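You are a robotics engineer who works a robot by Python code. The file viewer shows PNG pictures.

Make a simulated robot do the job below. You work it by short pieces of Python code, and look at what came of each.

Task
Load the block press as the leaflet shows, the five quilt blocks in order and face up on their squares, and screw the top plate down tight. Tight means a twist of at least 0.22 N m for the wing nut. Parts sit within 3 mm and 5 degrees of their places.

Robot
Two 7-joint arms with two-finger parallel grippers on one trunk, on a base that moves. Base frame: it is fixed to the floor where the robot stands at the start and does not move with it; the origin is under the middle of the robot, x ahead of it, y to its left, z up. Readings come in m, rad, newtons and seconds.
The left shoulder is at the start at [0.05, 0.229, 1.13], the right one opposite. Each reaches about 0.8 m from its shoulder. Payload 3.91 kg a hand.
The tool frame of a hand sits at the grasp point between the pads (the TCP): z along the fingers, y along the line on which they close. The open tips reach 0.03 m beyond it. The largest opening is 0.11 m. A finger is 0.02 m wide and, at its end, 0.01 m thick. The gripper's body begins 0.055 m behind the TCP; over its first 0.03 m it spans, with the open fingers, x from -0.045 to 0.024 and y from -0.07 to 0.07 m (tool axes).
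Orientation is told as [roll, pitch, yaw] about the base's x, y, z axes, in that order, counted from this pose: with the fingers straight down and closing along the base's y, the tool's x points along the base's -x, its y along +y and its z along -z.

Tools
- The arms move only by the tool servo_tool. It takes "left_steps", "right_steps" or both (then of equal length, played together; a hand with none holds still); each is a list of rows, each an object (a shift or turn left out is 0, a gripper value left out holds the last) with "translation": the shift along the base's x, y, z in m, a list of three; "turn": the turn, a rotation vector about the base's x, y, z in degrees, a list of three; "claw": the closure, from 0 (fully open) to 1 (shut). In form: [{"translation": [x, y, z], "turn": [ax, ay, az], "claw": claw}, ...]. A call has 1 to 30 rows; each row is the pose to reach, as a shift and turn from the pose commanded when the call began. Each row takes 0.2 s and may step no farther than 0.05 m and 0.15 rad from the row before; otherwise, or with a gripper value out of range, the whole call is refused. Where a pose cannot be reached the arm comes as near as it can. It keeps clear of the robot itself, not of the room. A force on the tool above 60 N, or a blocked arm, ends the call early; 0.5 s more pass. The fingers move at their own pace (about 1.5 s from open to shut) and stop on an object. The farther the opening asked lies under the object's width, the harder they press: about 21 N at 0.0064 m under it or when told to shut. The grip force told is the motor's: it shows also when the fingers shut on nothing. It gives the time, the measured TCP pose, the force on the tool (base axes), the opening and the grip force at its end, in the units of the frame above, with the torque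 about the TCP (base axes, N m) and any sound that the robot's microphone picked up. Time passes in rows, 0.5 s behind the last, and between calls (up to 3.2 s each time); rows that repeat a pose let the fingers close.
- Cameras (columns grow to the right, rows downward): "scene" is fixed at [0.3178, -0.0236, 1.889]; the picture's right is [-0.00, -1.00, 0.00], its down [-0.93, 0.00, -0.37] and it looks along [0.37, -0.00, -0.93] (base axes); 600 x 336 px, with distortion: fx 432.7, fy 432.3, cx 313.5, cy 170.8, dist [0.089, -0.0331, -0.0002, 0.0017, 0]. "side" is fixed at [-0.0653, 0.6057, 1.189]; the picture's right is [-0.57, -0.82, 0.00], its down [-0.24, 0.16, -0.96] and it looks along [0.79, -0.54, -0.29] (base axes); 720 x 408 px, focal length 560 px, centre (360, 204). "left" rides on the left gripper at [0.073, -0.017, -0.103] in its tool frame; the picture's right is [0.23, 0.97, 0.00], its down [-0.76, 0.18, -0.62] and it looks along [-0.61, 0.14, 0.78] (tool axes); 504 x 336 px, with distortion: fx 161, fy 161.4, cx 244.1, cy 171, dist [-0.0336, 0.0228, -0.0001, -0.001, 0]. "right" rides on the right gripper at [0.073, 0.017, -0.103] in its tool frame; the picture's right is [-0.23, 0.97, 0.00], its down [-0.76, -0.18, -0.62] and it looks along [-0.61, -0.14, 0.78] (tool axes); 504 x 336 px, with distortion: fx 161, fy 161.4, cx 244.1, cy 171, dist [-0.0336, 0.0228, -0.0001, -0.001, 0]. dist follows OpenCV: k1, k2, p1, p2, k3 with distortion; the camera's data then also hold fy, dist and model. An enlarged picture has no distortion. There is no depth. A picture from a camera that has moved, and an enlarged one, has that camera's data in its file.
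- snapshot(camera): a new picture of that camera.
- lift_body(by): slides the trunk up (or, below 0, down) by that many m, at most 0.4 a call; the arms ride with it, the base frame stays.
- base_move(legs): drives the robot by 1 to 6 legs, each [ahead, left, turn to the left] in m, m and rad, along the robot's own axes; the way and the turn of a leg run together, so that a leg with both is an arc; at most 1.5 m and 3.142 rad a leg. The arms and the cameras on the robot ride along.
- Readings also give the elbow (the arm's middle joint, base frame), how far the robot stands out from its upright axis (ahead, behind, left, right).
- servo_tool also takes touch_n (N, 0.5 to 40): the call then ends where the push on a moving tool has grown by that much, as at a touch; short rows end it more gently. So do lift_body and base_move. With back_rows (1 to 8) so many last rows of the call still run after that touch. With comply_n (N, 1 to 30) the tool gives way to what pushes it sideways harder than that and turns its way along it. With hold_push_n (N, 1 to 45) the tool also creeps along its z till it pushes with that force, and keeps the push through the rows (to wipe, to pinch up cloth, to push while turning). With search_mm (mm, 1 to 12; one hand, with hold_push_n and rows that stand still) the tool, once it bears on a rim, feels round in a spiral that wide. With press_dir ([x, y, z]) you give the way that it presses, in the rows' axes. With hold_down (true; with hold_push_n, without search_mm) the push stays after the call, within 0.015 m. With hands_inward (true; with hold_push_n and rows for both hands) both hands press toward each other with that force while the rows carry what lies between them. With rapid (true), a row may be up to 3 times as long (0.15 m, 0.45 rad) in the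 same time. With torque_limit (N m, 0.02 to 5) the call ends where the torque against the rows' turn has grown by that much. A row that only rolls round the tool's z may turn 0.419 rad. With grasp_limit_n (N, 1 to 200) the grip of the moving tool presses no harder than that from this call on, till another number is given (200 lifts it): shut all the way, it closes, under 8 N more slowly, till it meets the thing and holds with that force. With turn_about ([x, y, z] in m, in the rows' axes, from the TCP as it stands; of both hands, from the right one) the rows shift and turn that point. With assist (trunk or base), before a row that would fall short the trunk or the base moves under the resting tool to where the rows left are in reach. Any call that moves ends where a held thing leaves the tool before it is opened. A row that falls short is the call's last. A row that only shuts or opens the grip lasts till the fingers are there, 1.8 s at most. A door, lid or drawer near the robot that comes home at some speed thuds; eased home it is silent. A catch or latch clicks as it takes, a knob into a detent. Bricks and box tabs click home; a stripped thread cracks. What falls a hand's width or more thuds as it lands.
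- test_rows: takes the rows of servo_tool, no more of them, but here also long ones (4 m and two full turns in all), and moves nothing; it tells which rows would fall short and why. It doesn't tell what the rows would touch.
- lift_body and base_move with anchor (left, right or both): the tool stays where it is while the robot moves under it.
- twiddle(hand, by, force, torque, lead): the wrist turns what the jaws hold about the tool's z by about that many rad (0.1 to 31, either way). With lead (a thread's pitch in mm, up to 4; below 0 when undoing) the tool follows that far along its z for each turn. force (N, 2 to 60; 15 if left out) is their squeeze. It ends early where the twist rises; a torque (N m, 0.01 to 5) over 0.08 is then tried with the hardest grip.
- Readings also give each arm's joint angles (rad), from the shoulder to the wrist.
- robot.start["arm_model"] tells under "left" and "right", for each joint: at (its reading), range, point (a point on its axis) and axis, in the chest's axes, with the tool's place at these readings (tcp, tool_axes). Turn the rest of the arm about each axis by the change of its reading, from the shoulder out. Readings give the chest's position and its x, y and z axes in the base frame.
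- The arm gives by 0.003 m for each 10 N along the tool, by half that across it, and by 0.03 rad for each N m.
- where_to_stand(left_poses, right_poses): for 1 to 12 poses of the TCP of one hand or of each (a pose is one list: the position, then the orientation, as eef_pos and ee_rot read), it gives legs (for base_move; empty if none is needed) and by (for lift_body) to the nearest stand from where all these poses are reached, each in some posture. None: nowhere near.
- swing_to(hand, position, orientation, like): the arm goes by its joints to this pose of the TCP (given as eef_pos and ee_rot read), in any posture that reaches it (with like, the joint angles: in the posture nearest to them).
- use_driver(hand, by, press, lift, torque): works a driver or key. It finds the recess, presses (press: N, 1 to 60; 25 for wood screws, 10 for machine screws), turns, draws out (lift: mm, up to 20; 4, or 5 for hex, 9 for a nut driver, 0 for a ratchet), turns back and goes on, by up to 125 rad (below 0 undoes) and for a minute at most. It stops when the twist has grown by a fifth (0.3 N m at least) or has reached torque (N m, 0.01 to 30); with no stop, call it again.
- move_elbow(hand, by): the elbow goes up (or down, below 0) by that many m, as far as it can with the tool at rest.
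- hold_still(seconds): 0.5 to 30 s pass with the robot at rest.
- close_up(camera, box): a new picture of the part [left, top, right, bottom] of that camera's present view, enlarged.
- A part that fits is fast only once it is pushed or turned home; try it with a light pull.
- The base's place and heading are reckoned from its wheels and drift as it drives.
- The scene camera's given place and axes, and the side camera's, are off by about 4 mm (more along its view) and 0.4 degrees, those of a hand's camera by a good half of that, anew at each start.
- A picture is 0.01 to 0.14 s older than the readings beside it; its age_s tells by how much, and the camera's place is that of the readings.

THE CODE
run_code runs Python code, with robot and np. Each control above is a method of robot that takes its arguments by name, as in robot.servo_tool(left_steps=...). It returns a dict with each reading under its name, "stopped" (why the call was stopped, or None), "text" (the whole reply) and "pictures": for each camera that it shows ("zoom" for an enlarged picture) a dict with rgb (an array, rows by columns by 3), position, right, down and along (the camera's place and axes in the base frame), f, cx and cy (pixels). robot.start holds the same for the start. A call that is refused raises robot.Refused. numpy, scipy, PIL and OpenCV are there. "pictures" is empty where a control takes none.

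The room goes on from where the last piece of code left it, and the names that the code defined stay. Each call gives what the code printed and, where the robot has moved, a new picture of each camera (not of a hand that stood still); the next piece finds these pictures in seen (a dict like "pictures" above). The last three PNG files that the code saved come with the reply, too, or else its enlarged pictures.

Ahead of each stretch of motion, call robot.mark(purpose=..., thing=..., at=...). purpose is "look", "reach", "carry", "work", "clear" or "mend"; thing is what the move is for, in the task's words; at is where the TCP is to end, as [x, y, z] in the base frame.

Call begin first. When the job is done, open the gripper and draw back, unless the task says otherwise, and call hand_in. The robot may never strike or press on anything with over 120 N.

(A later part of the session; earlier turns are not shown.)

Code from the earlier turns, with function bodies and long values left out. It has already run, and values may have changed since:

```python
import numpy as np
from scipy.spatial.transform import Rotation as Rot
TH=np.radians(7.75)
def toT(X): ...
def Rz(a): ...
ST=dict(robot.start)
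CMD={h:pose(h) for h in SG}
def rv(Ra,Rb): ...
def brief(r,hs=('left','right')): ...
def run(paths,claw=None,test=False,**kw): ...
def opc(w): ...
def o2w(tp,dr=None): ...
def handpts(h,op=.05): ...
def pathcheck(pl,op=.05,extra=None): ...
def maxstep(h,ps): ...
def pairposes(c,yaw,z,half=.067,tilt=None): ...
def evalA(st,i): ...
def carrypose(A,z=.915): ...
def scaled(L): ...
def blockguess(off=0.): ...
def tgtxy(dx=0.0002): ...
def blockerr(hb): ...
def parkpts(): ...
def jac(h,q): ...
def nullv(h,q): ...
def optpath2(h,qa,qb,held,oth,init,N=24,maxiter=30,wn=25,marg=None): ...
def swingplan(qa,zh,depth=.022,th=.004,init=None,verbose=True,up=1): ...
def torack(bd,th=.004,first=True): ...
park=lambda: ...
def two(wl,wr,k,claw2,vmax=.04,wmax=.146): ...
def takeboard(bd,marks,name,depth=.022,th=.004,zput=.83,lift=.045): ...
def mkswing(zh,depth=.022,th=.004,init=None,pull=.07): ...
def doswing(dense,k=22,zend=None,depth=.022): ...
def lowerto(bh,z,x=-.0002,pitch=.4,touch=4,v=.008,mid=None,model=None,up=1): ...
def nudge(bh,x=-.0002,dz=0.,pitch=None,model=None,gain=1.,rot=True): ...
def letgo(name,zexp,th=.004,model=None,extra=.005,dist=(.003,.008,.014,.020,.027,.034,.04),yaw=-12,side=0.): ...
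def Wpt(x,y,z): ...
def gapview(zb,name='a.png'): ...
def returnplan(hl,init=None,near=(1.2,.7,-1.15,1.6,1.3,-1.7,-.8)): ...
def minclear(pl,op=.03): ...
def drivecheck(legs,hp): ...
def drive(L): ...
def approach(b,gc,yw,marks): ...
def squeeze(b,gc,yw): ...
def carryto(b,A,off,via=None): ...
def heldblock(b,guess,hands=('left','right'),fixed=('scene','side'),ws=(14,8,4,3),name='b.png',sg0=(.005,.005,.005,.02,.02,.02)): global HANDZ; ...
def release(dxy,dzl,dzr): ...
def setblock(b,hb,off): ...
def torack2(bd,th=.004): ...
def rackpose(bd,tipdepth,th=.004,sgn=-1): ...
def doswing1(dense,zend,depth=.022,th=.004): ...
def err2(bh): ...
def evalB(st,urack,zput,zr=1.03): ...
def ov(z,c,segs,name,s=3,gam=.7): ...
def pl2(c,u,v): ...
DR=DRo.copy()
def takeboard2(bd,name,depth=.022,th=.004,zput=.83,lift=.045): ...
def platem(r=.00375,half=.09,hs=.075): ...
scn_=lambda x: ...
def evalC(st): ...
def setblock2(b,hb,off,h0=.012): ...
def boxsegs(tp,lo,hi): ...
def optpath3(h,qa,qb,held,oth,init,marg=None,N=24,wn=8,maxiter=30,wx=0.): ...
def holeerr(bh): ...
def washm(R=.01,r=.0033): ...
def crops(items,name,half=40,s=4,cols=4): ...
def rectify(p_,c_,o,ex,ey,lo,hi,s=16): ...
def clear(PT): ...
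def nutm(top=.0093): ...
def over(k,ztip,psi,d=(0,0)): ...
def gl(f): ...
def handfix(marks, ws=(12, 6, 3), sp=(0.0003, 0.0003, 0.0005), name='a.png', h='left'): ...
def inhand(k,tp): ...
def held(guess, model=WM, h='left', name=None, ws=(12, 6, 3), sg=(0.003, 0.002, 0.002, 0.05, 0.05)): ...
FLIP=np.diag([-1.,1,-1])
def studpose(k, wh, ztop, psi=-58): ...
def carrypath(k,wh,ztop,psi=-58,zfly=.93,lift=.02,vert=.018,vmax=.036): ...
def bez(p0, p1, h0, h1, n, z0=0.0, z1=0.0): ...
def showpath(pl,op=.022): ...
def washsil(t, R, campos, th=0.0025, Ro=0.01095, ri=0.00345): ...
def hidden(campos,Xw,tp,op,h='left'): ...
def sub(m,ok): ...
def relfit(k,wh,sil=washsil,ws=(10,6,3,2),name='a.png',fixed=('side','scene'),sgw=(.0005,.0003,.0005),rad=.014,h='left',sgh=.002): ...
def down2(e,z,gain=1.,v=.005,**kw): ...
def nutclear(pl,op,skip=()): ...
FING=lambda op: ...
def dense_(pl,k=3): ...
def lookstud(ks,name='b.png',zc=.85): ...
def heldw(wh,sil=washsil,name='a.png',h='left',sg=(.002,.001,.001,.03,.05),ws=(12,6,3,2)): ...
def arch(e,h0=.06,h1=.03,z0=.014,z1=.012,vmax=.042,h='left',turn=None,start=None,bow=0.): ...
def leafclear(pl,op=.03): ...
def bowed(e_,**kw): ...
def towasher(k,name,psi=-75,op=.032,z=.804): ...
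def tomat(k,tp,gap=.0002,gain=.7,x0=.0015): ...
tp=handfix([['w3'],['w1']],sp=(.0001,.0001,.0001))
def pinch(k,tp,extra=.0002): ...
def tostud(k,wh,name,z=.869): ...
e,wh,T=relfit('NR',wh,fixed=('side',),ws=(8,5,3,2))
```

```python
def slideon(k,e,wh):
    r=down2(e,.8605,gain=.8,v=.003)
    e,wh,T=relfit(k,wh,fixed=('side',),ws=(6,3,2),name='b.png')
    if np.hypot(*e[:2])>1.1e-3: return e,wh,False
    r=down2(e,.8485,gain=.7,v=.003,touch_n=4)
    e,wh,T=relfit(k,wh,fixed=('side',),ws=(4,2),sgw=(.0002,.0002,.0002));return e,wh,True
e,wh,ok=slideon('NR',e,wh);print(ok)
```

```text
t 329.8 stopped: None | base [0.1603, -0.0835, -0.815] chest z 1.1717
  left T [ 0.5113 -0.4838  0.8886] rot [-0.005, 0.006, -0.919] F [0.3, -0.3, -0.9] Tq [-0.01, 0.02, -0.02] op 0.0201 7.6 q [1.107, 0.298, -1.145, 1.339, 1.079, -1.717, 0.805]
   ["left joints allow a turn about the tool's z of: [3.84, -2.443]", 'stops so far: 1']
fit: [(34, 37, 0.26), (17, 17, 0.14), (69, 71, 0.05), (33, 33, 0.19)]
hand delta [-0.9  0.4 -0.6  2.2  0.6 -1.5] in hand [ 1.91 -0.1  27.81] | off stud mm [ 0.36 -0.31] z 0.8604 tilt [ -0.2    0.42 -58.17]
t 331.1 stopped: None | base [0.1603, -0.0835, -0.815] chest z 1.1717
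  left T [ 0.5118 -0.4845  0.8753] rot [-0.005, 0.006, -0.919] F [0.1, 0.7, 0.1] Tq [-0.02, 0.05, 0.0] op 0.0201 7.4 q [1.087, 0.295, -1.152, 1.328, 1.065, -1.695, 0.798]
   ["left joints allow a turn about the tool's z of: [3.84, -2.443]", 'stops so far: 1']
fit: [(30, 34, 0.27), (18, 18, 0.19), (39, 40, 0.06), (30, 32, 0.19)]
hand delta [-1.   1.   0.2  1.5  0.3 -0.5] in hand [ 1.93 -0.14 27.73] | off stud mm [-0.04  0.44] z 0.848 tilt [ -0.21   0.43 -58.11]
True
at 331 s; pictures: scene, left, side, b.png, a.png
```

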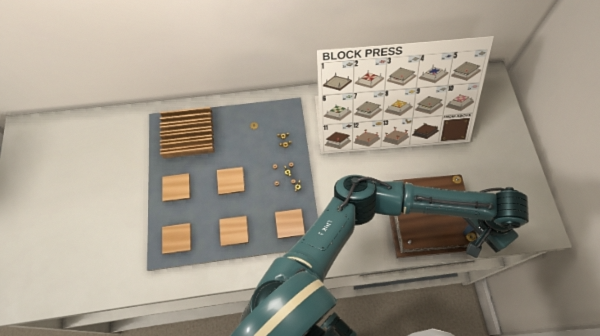

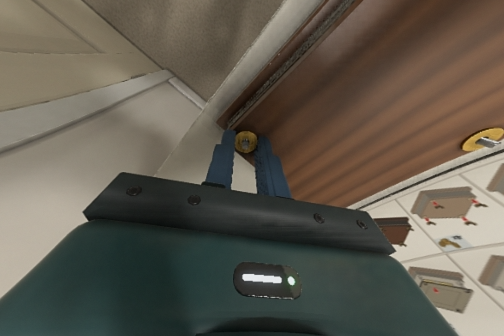

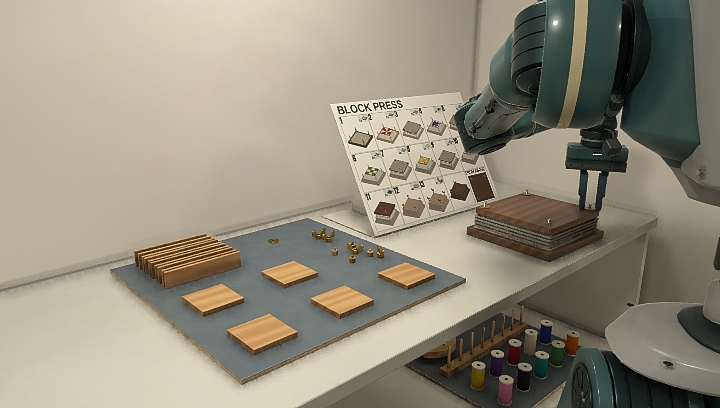

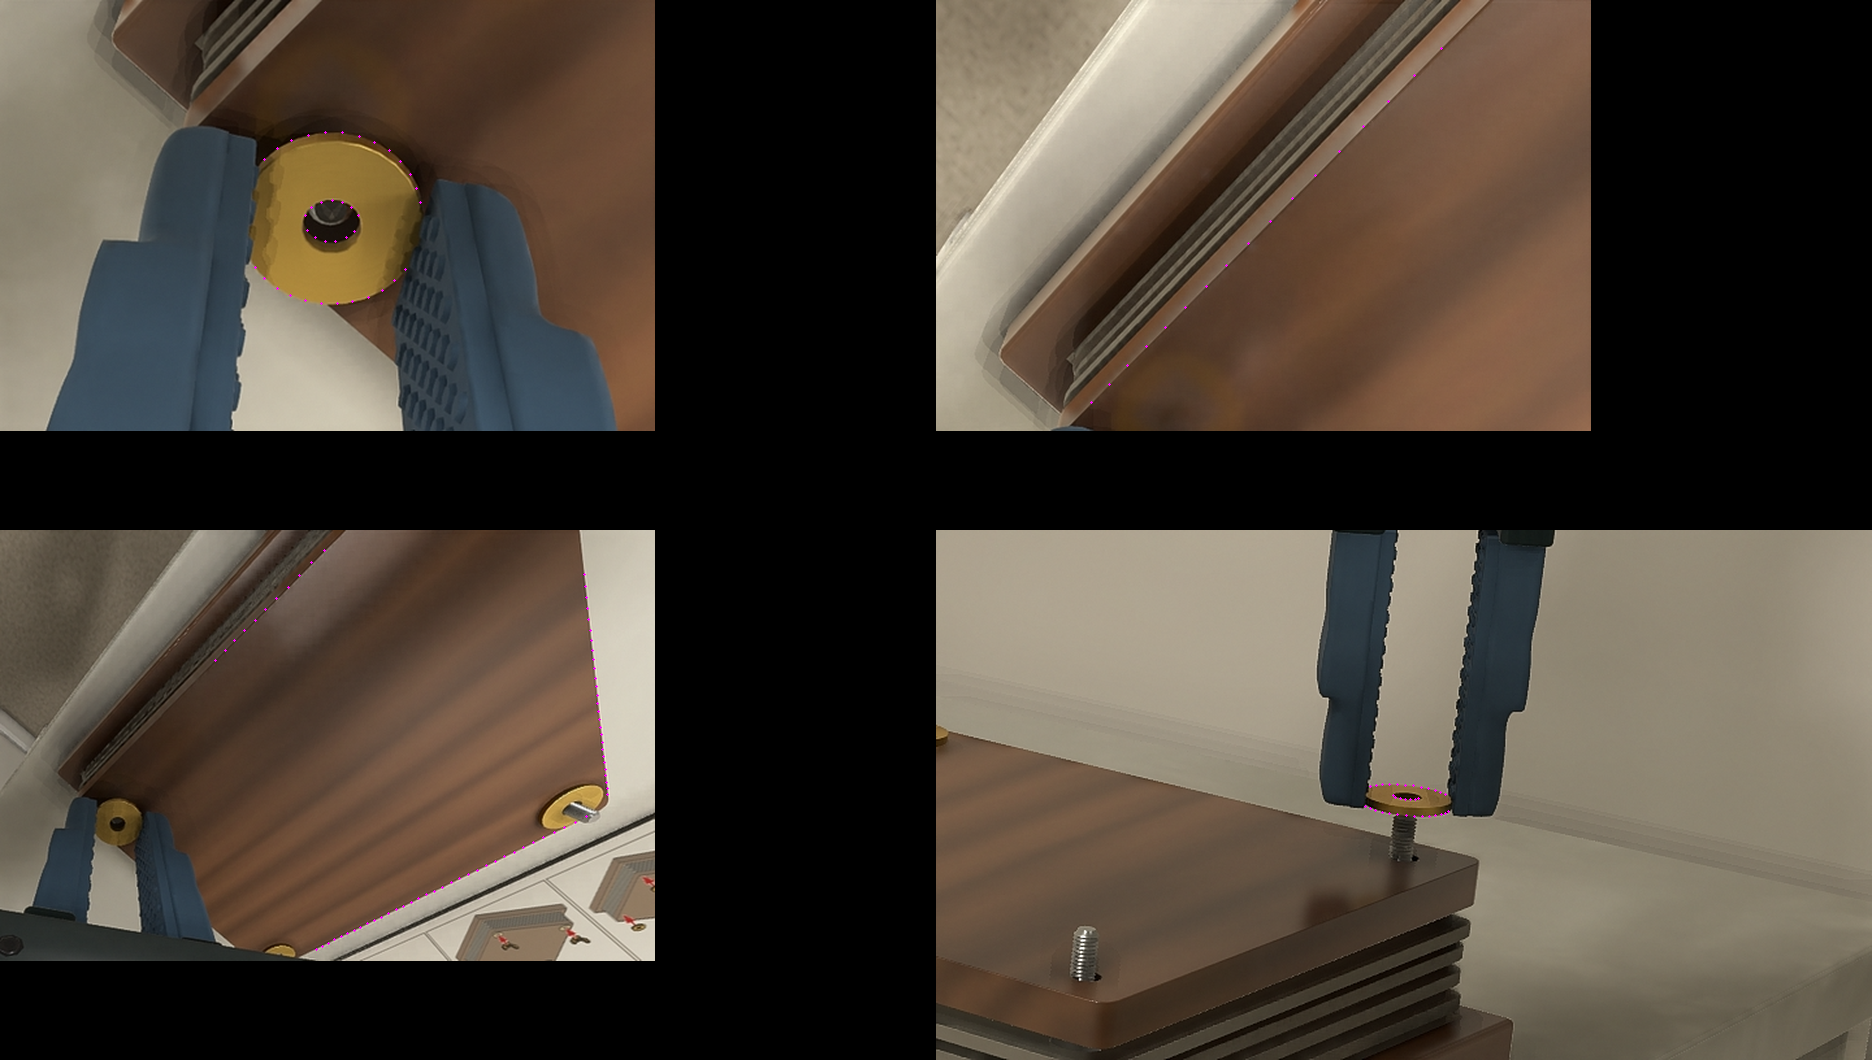

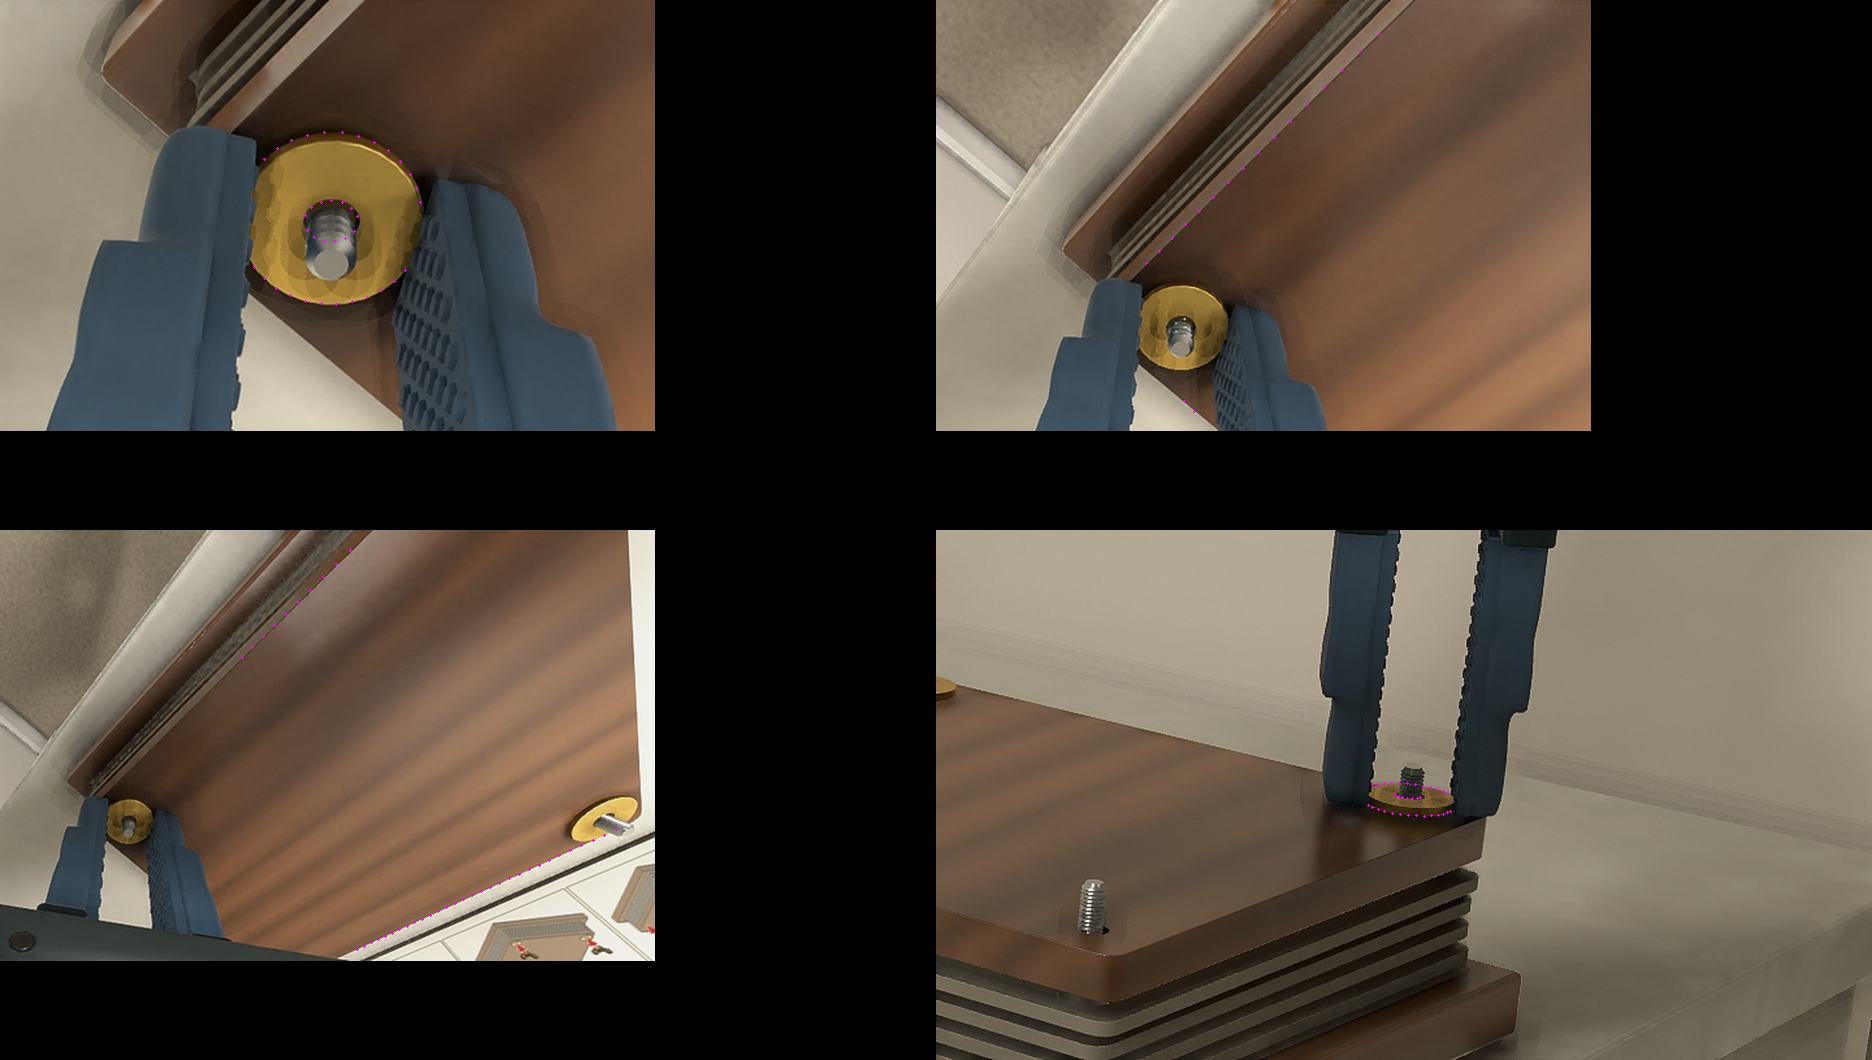

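```python
towasher('w1','fourth washer')
tp=handfix([['w1'],['n1','n2']],ws=(24,12,6,3),sp=(.0005,.0005,.0005));print(inhand('w1',tp))
lookstud(['NR'])
```

```text
left {'rack': 0.098, 'leaf': 0.042, 'table': 0.001, 'studs': 0.0, 'wall': 0.044}
nuts {'n1': 0.048, 'n2': 0.0541, 'n3': 0.0733, 'n4': 0.0857}
test: every row is in reach
t 337.2 stopped: None | base [0.1603, -0.0835, -0.815] chest z 1.1723
  left T [0.9159 0.0194 0.833 ] rot [-0.002, -0.001, -1.173] F [-0.5, -0.1, 1.1] Tq [0.01, 0.03, -0.03] op 0.032 0.1 q [0.675, 1.335, -0.927, 0.829, 1.595, -1.274, -0.932]
   ["left joints allow a turn about the tool's z of: [2.094, -3.84]", 'stops so far: 1']
fit: [(52, 52, 0.1), (2, 2, 0.03), (6, 8, 0.35)]
drift step mm/mrad [ 0.1 -0.3 -0.4] hand [array([ 0.1, -0.3,  0.5, -0.6,  0.5, -1. ])] base [  0.1526  -0.1048 -54.1492]
hand [0.92   0.0226 0.834 ] [ -0.16  -0.11 -74.73]
[0.0007 0.0022 0.0437]
at 337 s; pictures: scene, left, side, a.png, b.png
```

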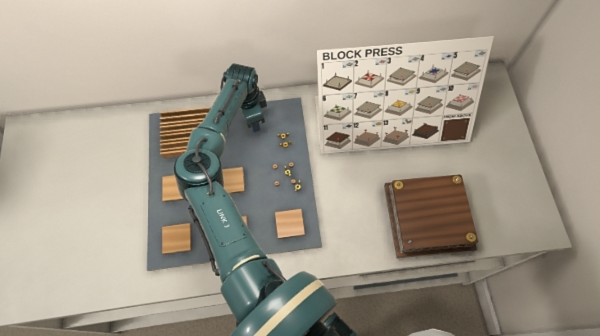

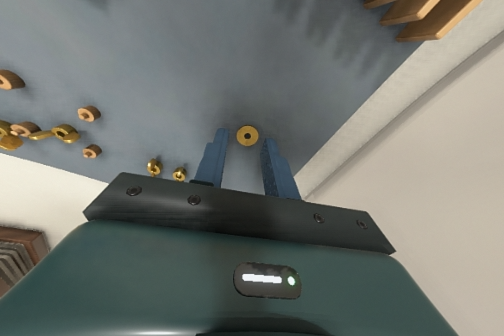

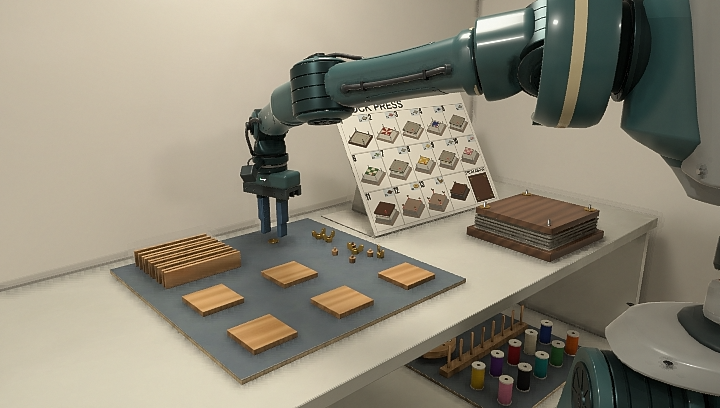

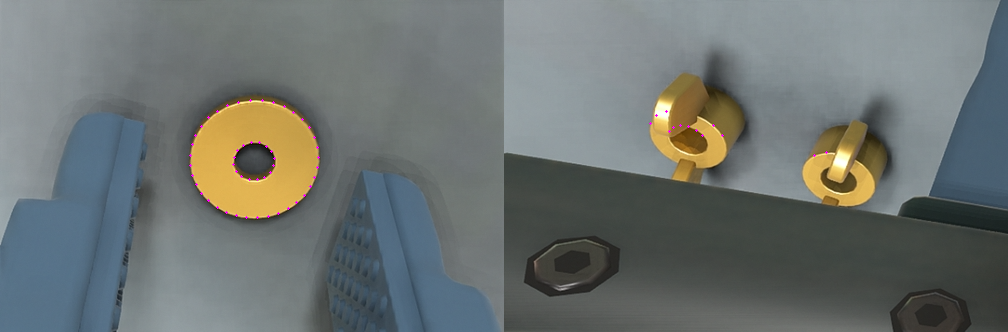

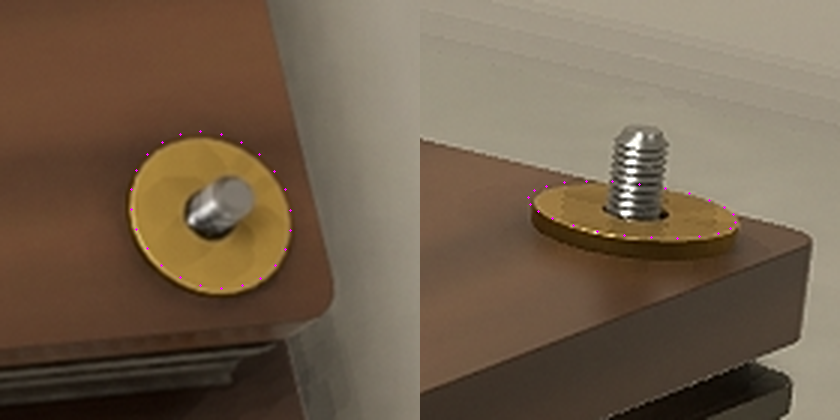

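```python
r=tomat('w1',tp)
tp=handfix([['w1']],sp=(.0001,.0001,.0001));print(inhand('w1',tp))
wh=pinch('w1',tp)
```

```text
t 338.3 stopped: None | base [0.1603, -0.0835, -0.815] chest z 1.17
  left T [0.9173 0.0214 0.8208] rot [-0.002, -0.001, -1.173] F [0.7, -0.1, -0.5] Tq [-0.01, 0.01, -0.02] op 0.032 0.1 q [0.738, 1.304, -1.03, 0.761, 1.632, -1.241, -0.967]
   ["left joints allow a turn about the tool's z of: [1.92, -3.84]", 'stops so far: 1']
fit: [(52, 52, 0.13)]
drift step mm/mrad [ 0. -0. -0.] hand [array([ 0.4, -0.6, -1.1,  0.1,  0.1,  0. ])] base [  0.1526  -0.1048 -54.1504]
hand [0.9234 0.0237 0.8187] [ -0.04  -0.07 -74.63]
[ 0.0004 -0.0014  0.0284]
t 339.5 stopped: None | base [0.1603, -0.0835, -0.815] chest z 1.1701
  left T [0.919  0.0205 0.8179] rot [0.0, 0.001, -1.173] F [0.7, 0.6, 2.0] Tq [-0.01, 0.04, 0.0] op 0.0213 7.9 q [0.737, 1.302, -1.028, 0.759, 1.632, -1.239, -0.967]
   ["left joints allow a turn about the tool's z of: [1.92, -3.84]", 'stops so far: 1']
fit: [(40, 43, 0.12)]
in hand [ 0.42 -0.13 27.42] tilt [ 0.  -0.3] sd [0.2  0.06 0.39]
at 340 s; pictures: scene, left, side, a.png, b.png
```

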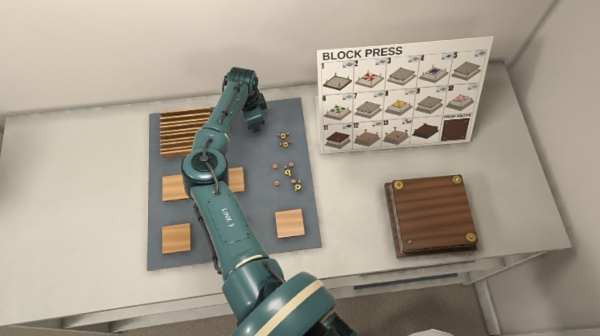

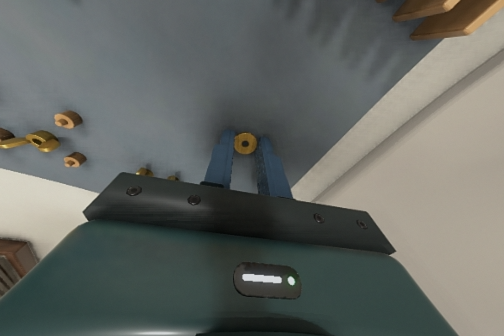

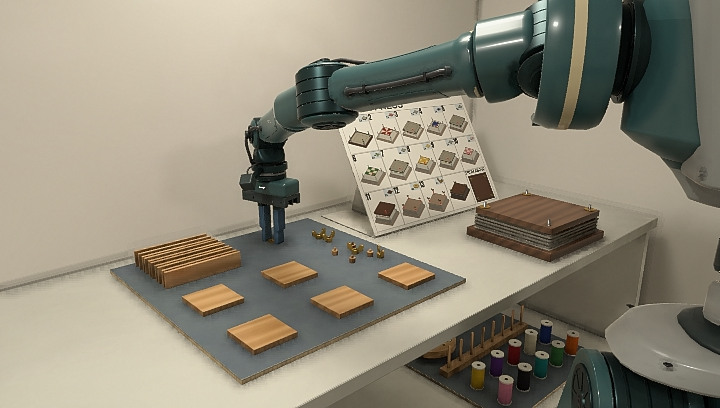

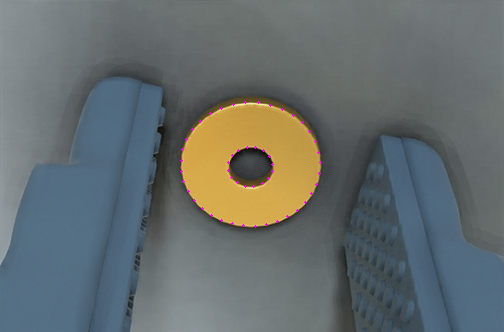

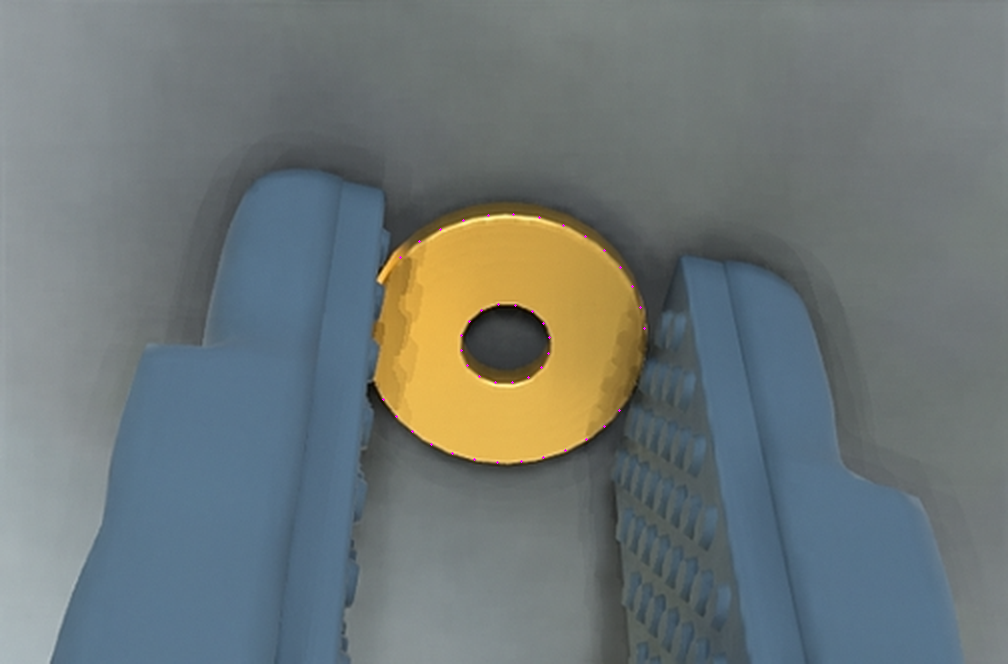

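```python
wh=tostud('NL',wh,'fourth washer')
e,wh,T=relfit('NL',wh,fixed=('side',),ws=(8,5,3,2))
```

```text
left {'rack': 0.089, 'leaf': 0.063, 'table': 0.0, 'studs': 0.01, 'wall': 0.042}
nuts {'n1': 0.0449, 'n2': 0.0526, 'n3': 0.0718, 'n4': 0.0821}
test: every row is in reach
t 344.1 stopped: None | base [0.1603, -0.0835, -0.815] chest z 1.1711
  left T [ 0.5135 -0.3309  0.8959] rot [0.0, -0.005, -0.92] F [-0.1, 0.1, -1.4] Tq [0.0, 0.01, -0.02] op 0.0214 7.9 q [0.929, 0.744, -1.094, 2.005, 1.15, -1.761, 1.005]
   ["left joints allow a turn about the tool's z of: [4.014, -2.094]", 'stops so far: 1']
fit: [(28, 42, 0.22)]
in hand [ 1.75 -0.49 25.97] tilt [-0.9 -4.1] sd [0.21 0.07 0.41]
fit: [(38, 40, 0.39), (18, 18, 0.09), (27, 27, 0.06), (15, 20, 0.38)]
hand delta [-1.2  0.5  1.6  0.2  1.2 -1. ] in hand [ 0.7  -0.23 26.84] | off stud mm [-2.48  1.46] z 0.87 tilt [  0.03  -0.24 -58.11]
at 344 s; pictures: scene, left, side, a.png
```

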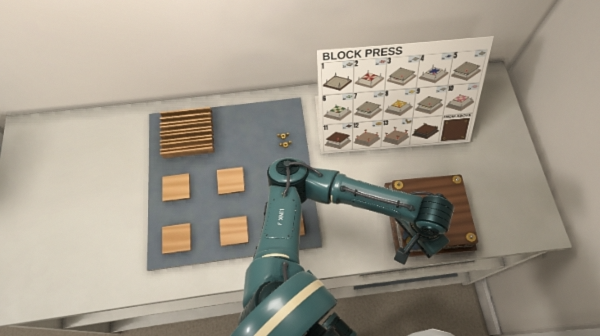

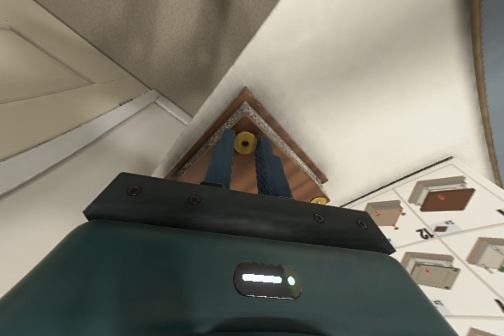

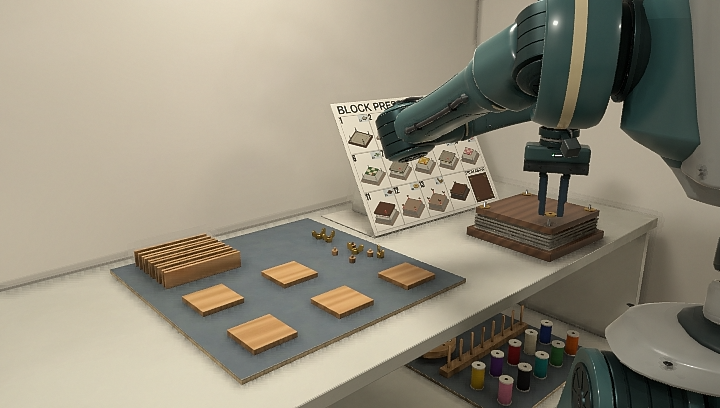

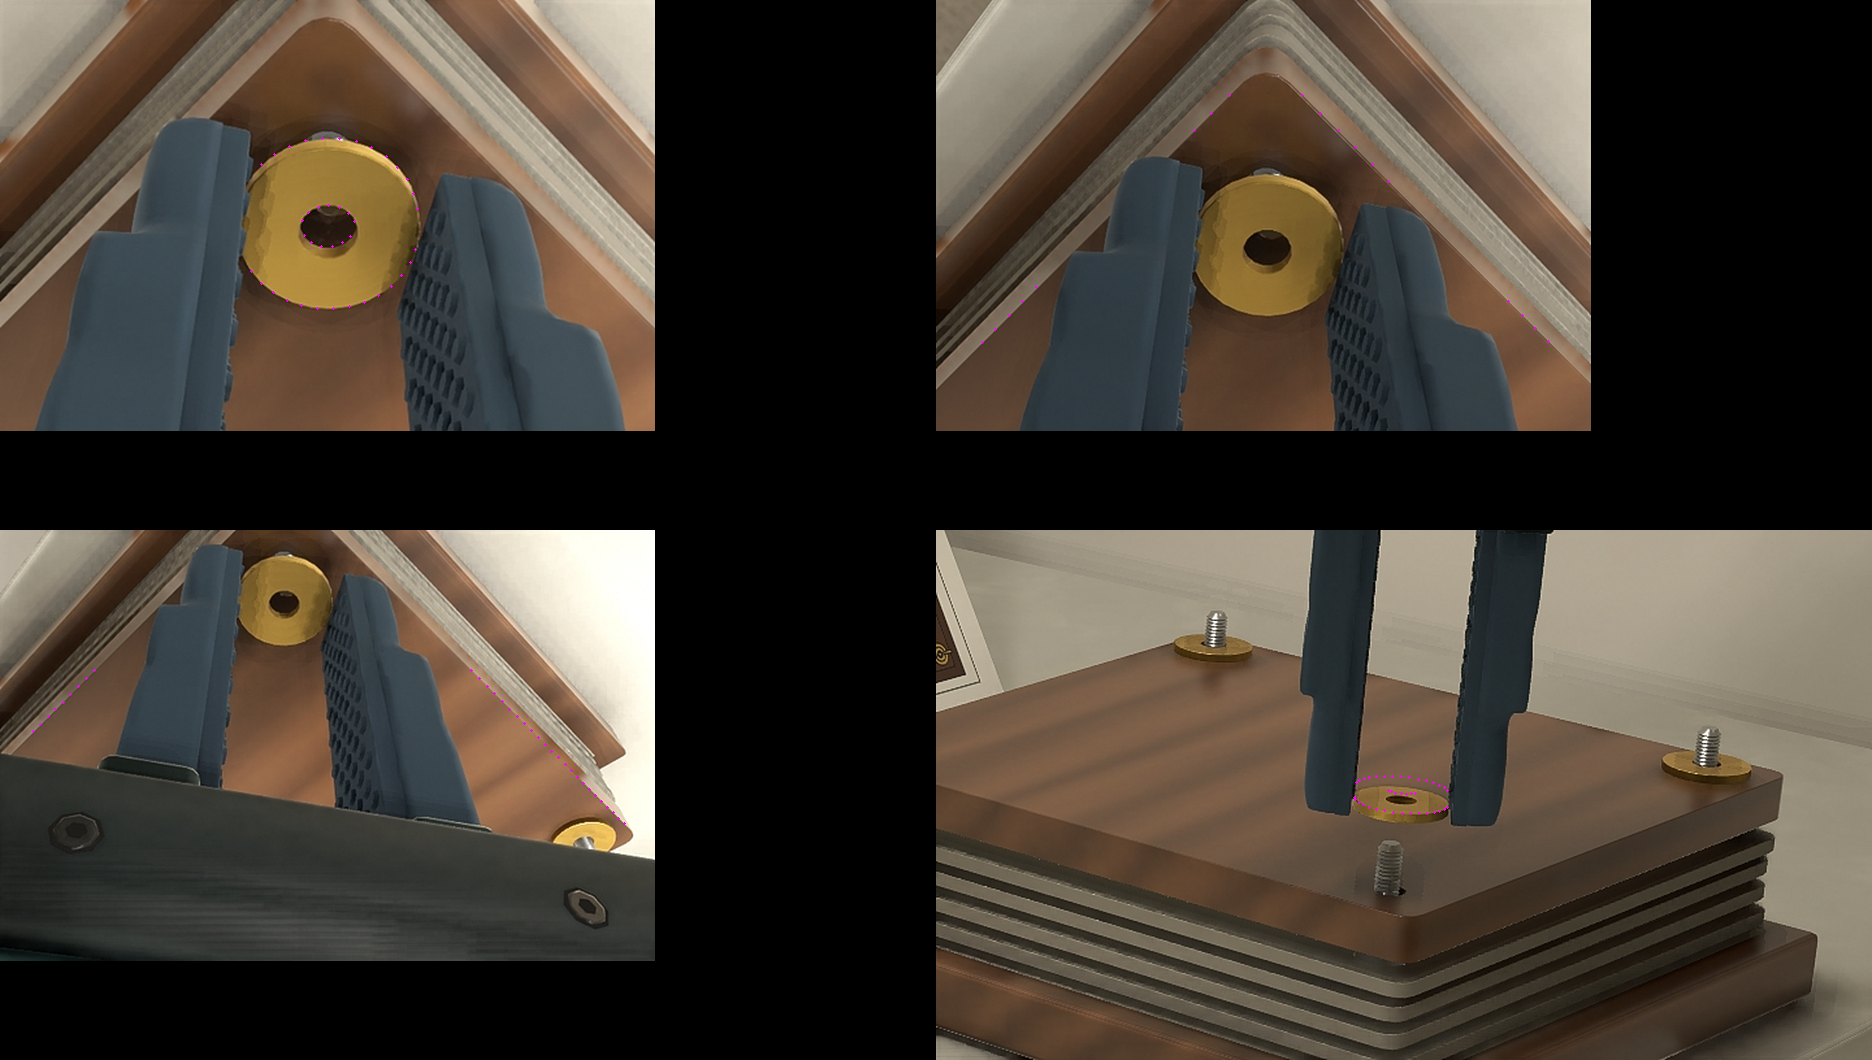

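```python
wh=(np.array([.0003,-.00013,.0277]),FLIP)
e,wh,T=relfit('NL',wh,fixed=('side',),ws=(7,4,3,2),sgh=.001)
```

```text
fit: [(40, 42, 0.24), (20, 20, 0.13), (24, 30, 0.13), (36, 38, 0.16)]
hand delta [-0.6  0.  -0.6  1.3  1.1 -1.3] in hand [ 0.37 -0.16 27.45] | off stud mm [-1.66  0.7 ] z 0.8672 tilt [  0.07  -0.19 -58.13]
at 344 s; pictures: a.png
```

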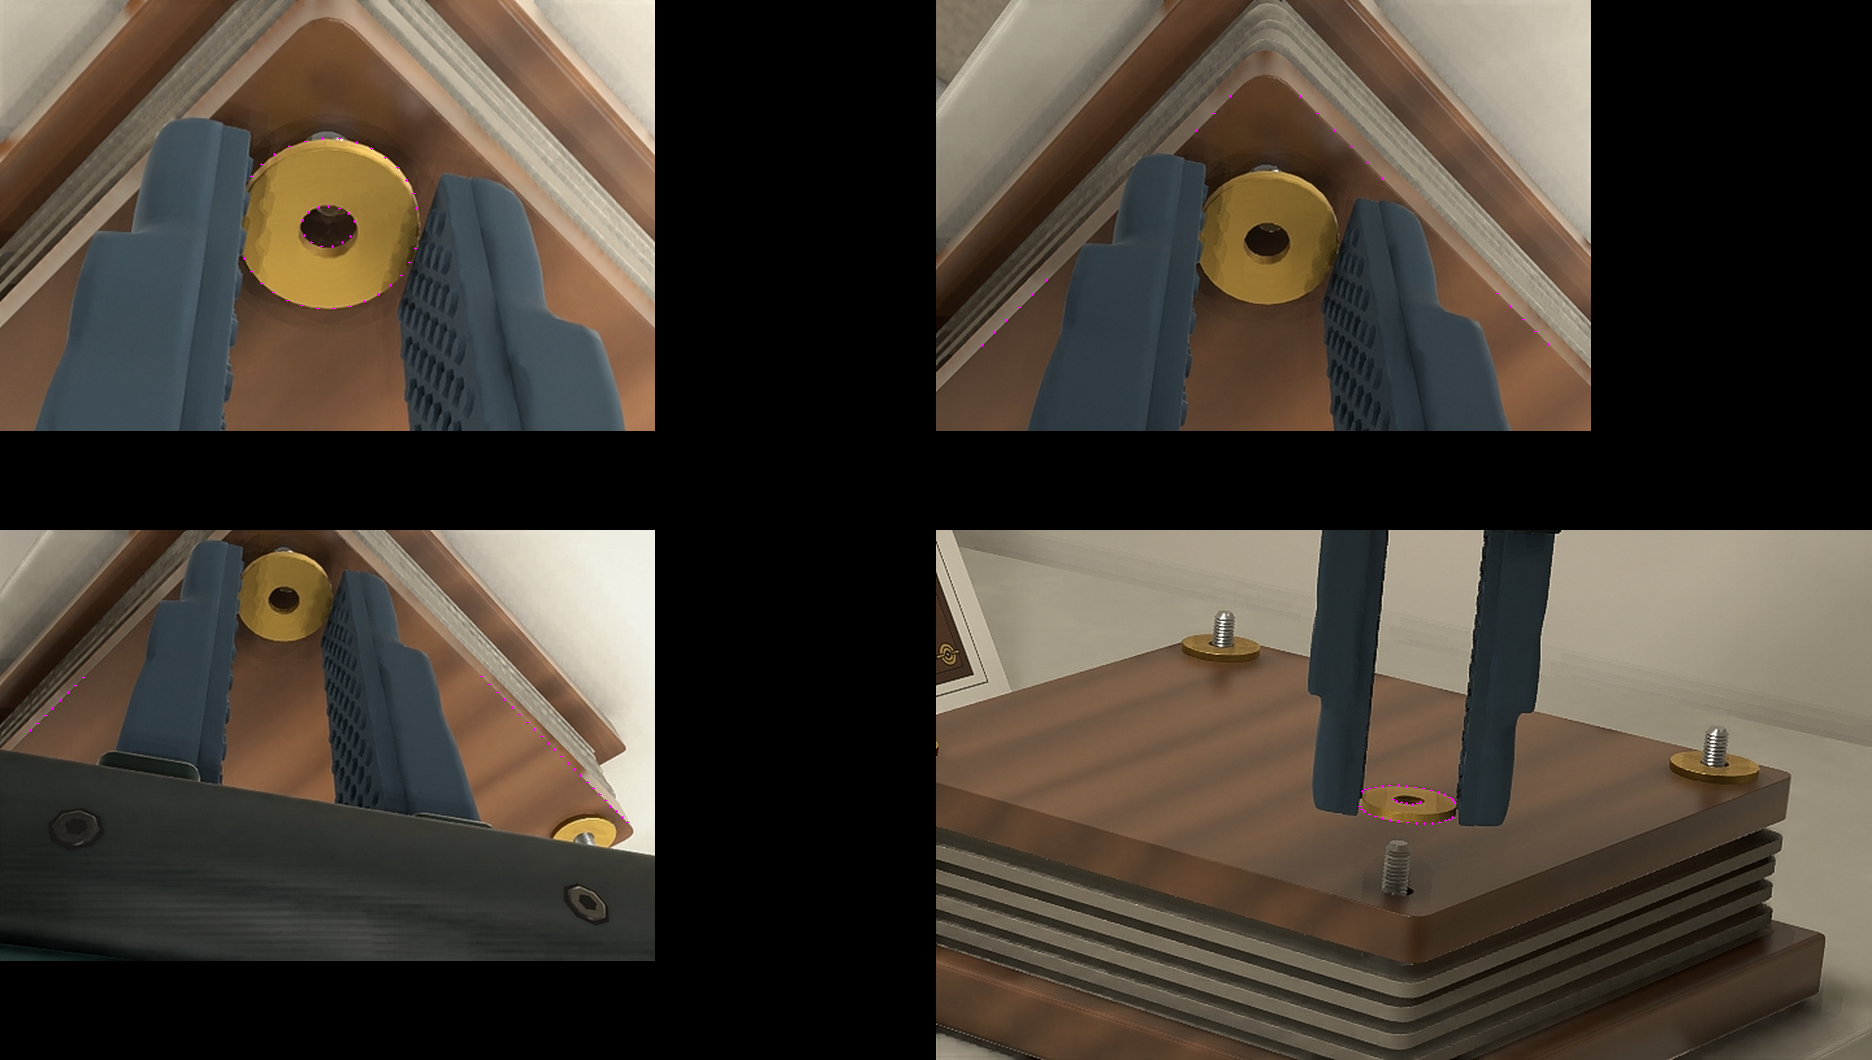

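```python
e,wh,ok=slideon('NL',e,wh);print(ok)
```

```text
t 344.9 stopped: None | base [0.1603, -0.0835, -0.815] chest z 1.1711
  left T [ 0.5157 -0.3344  0.8893] rot [0.0, -0.005, -0.918] F [0.3, 0.3, -0.1] Tq [0.04, -0.01, 0.0] op 0.0214 8.3 q [0.923, 0.742, -1.1, 1.99, 1.14, -1.749, 0.993]
   ["left joints allow a turn about the tool's z of: [4.014, -2.094]", 'stops so far: 1']
fit: [(39, 41, 0.25), (25, 25, 0.06), (26, 26, 0.06), (37, 39, 0.21)]
hand delta [ 0.1  1.3 -0.1  2.5 -0.1 -1.6] in hand [ 0.39 -0.17 27.39] | off stud mm [ 0.94 -0.99] z 0.8617 tilt [  0.08  -0.22 -58.08]
False
at 345 s; pictures: scene, left, side, b.png
```

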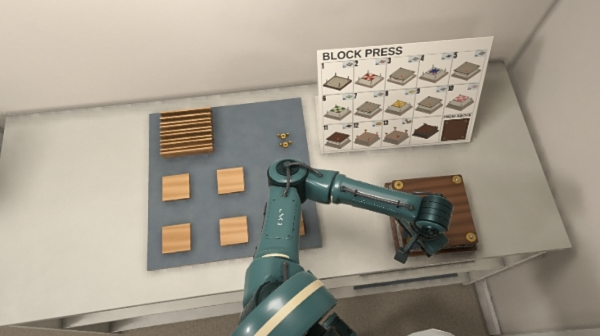

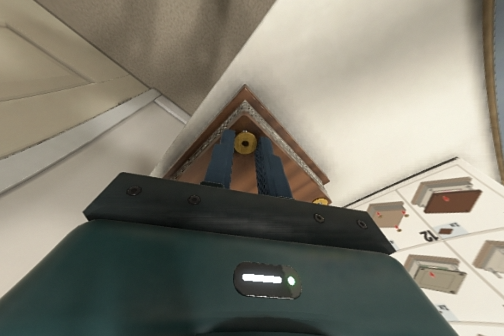

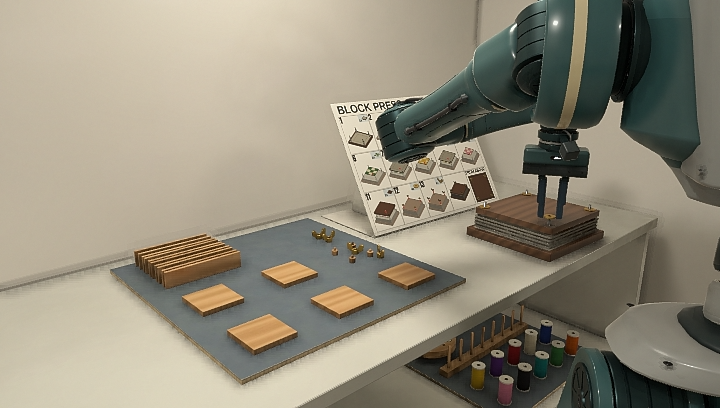

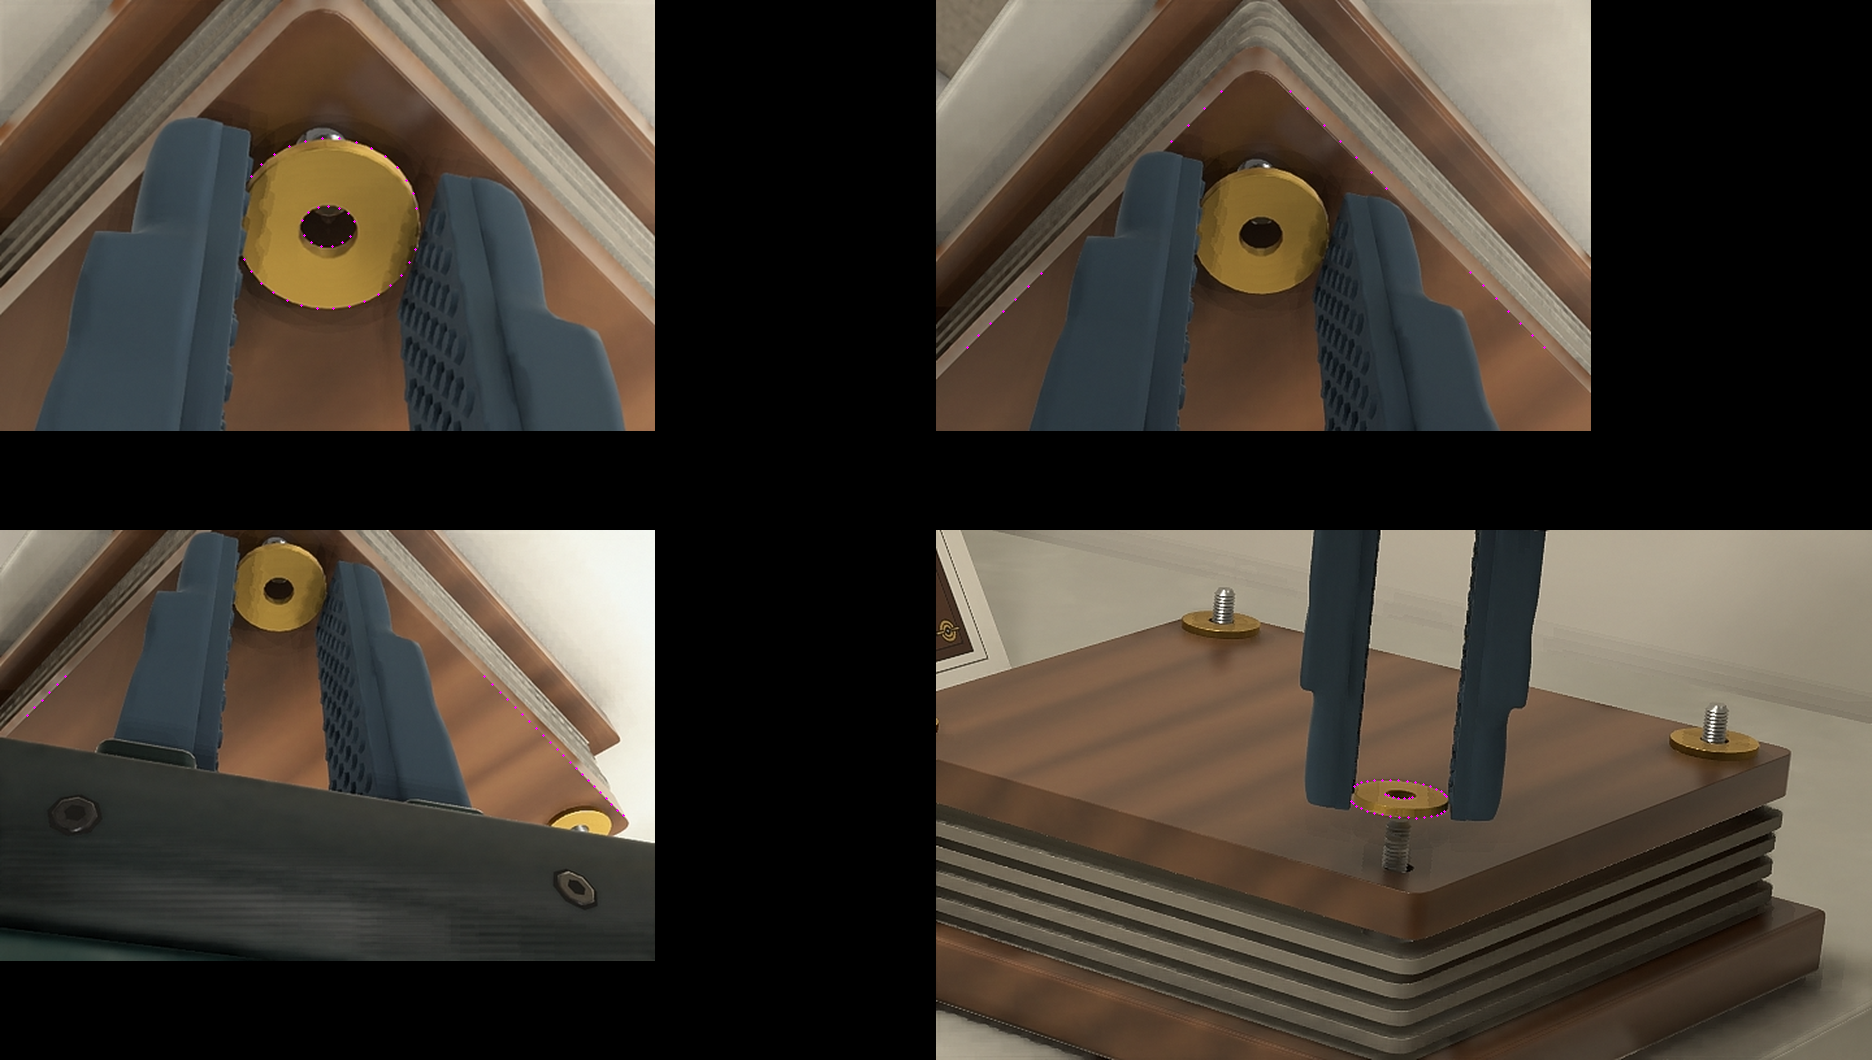

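```python
r=down2(e,.8596,gain=.45,v=.003)
e,wh,T=relfit('NL',wh,fixed=('side',),ws=(6,3,2),sgh=.001)
if np.hypot(*e[:2])<.001:
    r=down2(e,.8485,gain=.4,v=.003,touch_n=4)
    e,wh,T=relfit('NL',wh,fixed=('side',),ws=(4,2),sgw=(.0002,.0002,.0002))
```

```text
t 345.8 stopped: None | base [0.1603, -0.0835, -0.815] chest z 1.1711
  left T [ 0.5158 -0.3334  0.886 ] rot [0.007, -0.001, -0.92] F [0.4, 0.3, 1.1] Tq [0.02, 0.01, 0.04] op 0.0214 8.1 q [0.92, 0.737, -1.105, 1.984, 1.134, -1.751, 0.995]
   ["left joints allow a turn about the tool's z of: [4.014, -2.094]", 'stops so far: 1']
fit: [(42, 42, 0.25), (23, 23, 0.1), (23, 24, 0.07), (39, 39, 0.22)]
hand delta [-0.8  0.6  0.3  3.   0.6 -0.9] in hand [ 0.43 -0.17 27.31] | off stud mm [-0.08 -0.49] z 0.8591 tilt [  0.41   0.13 -58.09]
t 347.0 stopped: None | base [0.1603, -0.0835, -0.815] chest z 1.1711
  left T [ 0.5159 -0.332   0.8771] rot [0.007, -0.001, -0.92] F [0.4, -1.0, -0.2] Tq [-0.03, 0.02, 0.0] op 0.0214 8.3 q [0.902, 0.738, -1.115, 1.977, 1.115, -1.73, 0.988]
   ["left joints allow a turn about the tool's z of: [4.014, -2.094]", 'stops so far: 1']
fit: [(34, 40, 0.31), (17, 17, 0.09), (16, 16, 0.09), (35, 39, 0.35)]
hand delta [-0.4  0.6 -0.7  1.1  0.1 -0.7] in hand [ 0.43 -0.19 27.33] | off stud mm [-0.18  0.5 ] z 0.8487 tilt [  0.36   0.04 -58.1 ]
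at 347 s; pictures: scene, left, side, a.png
```

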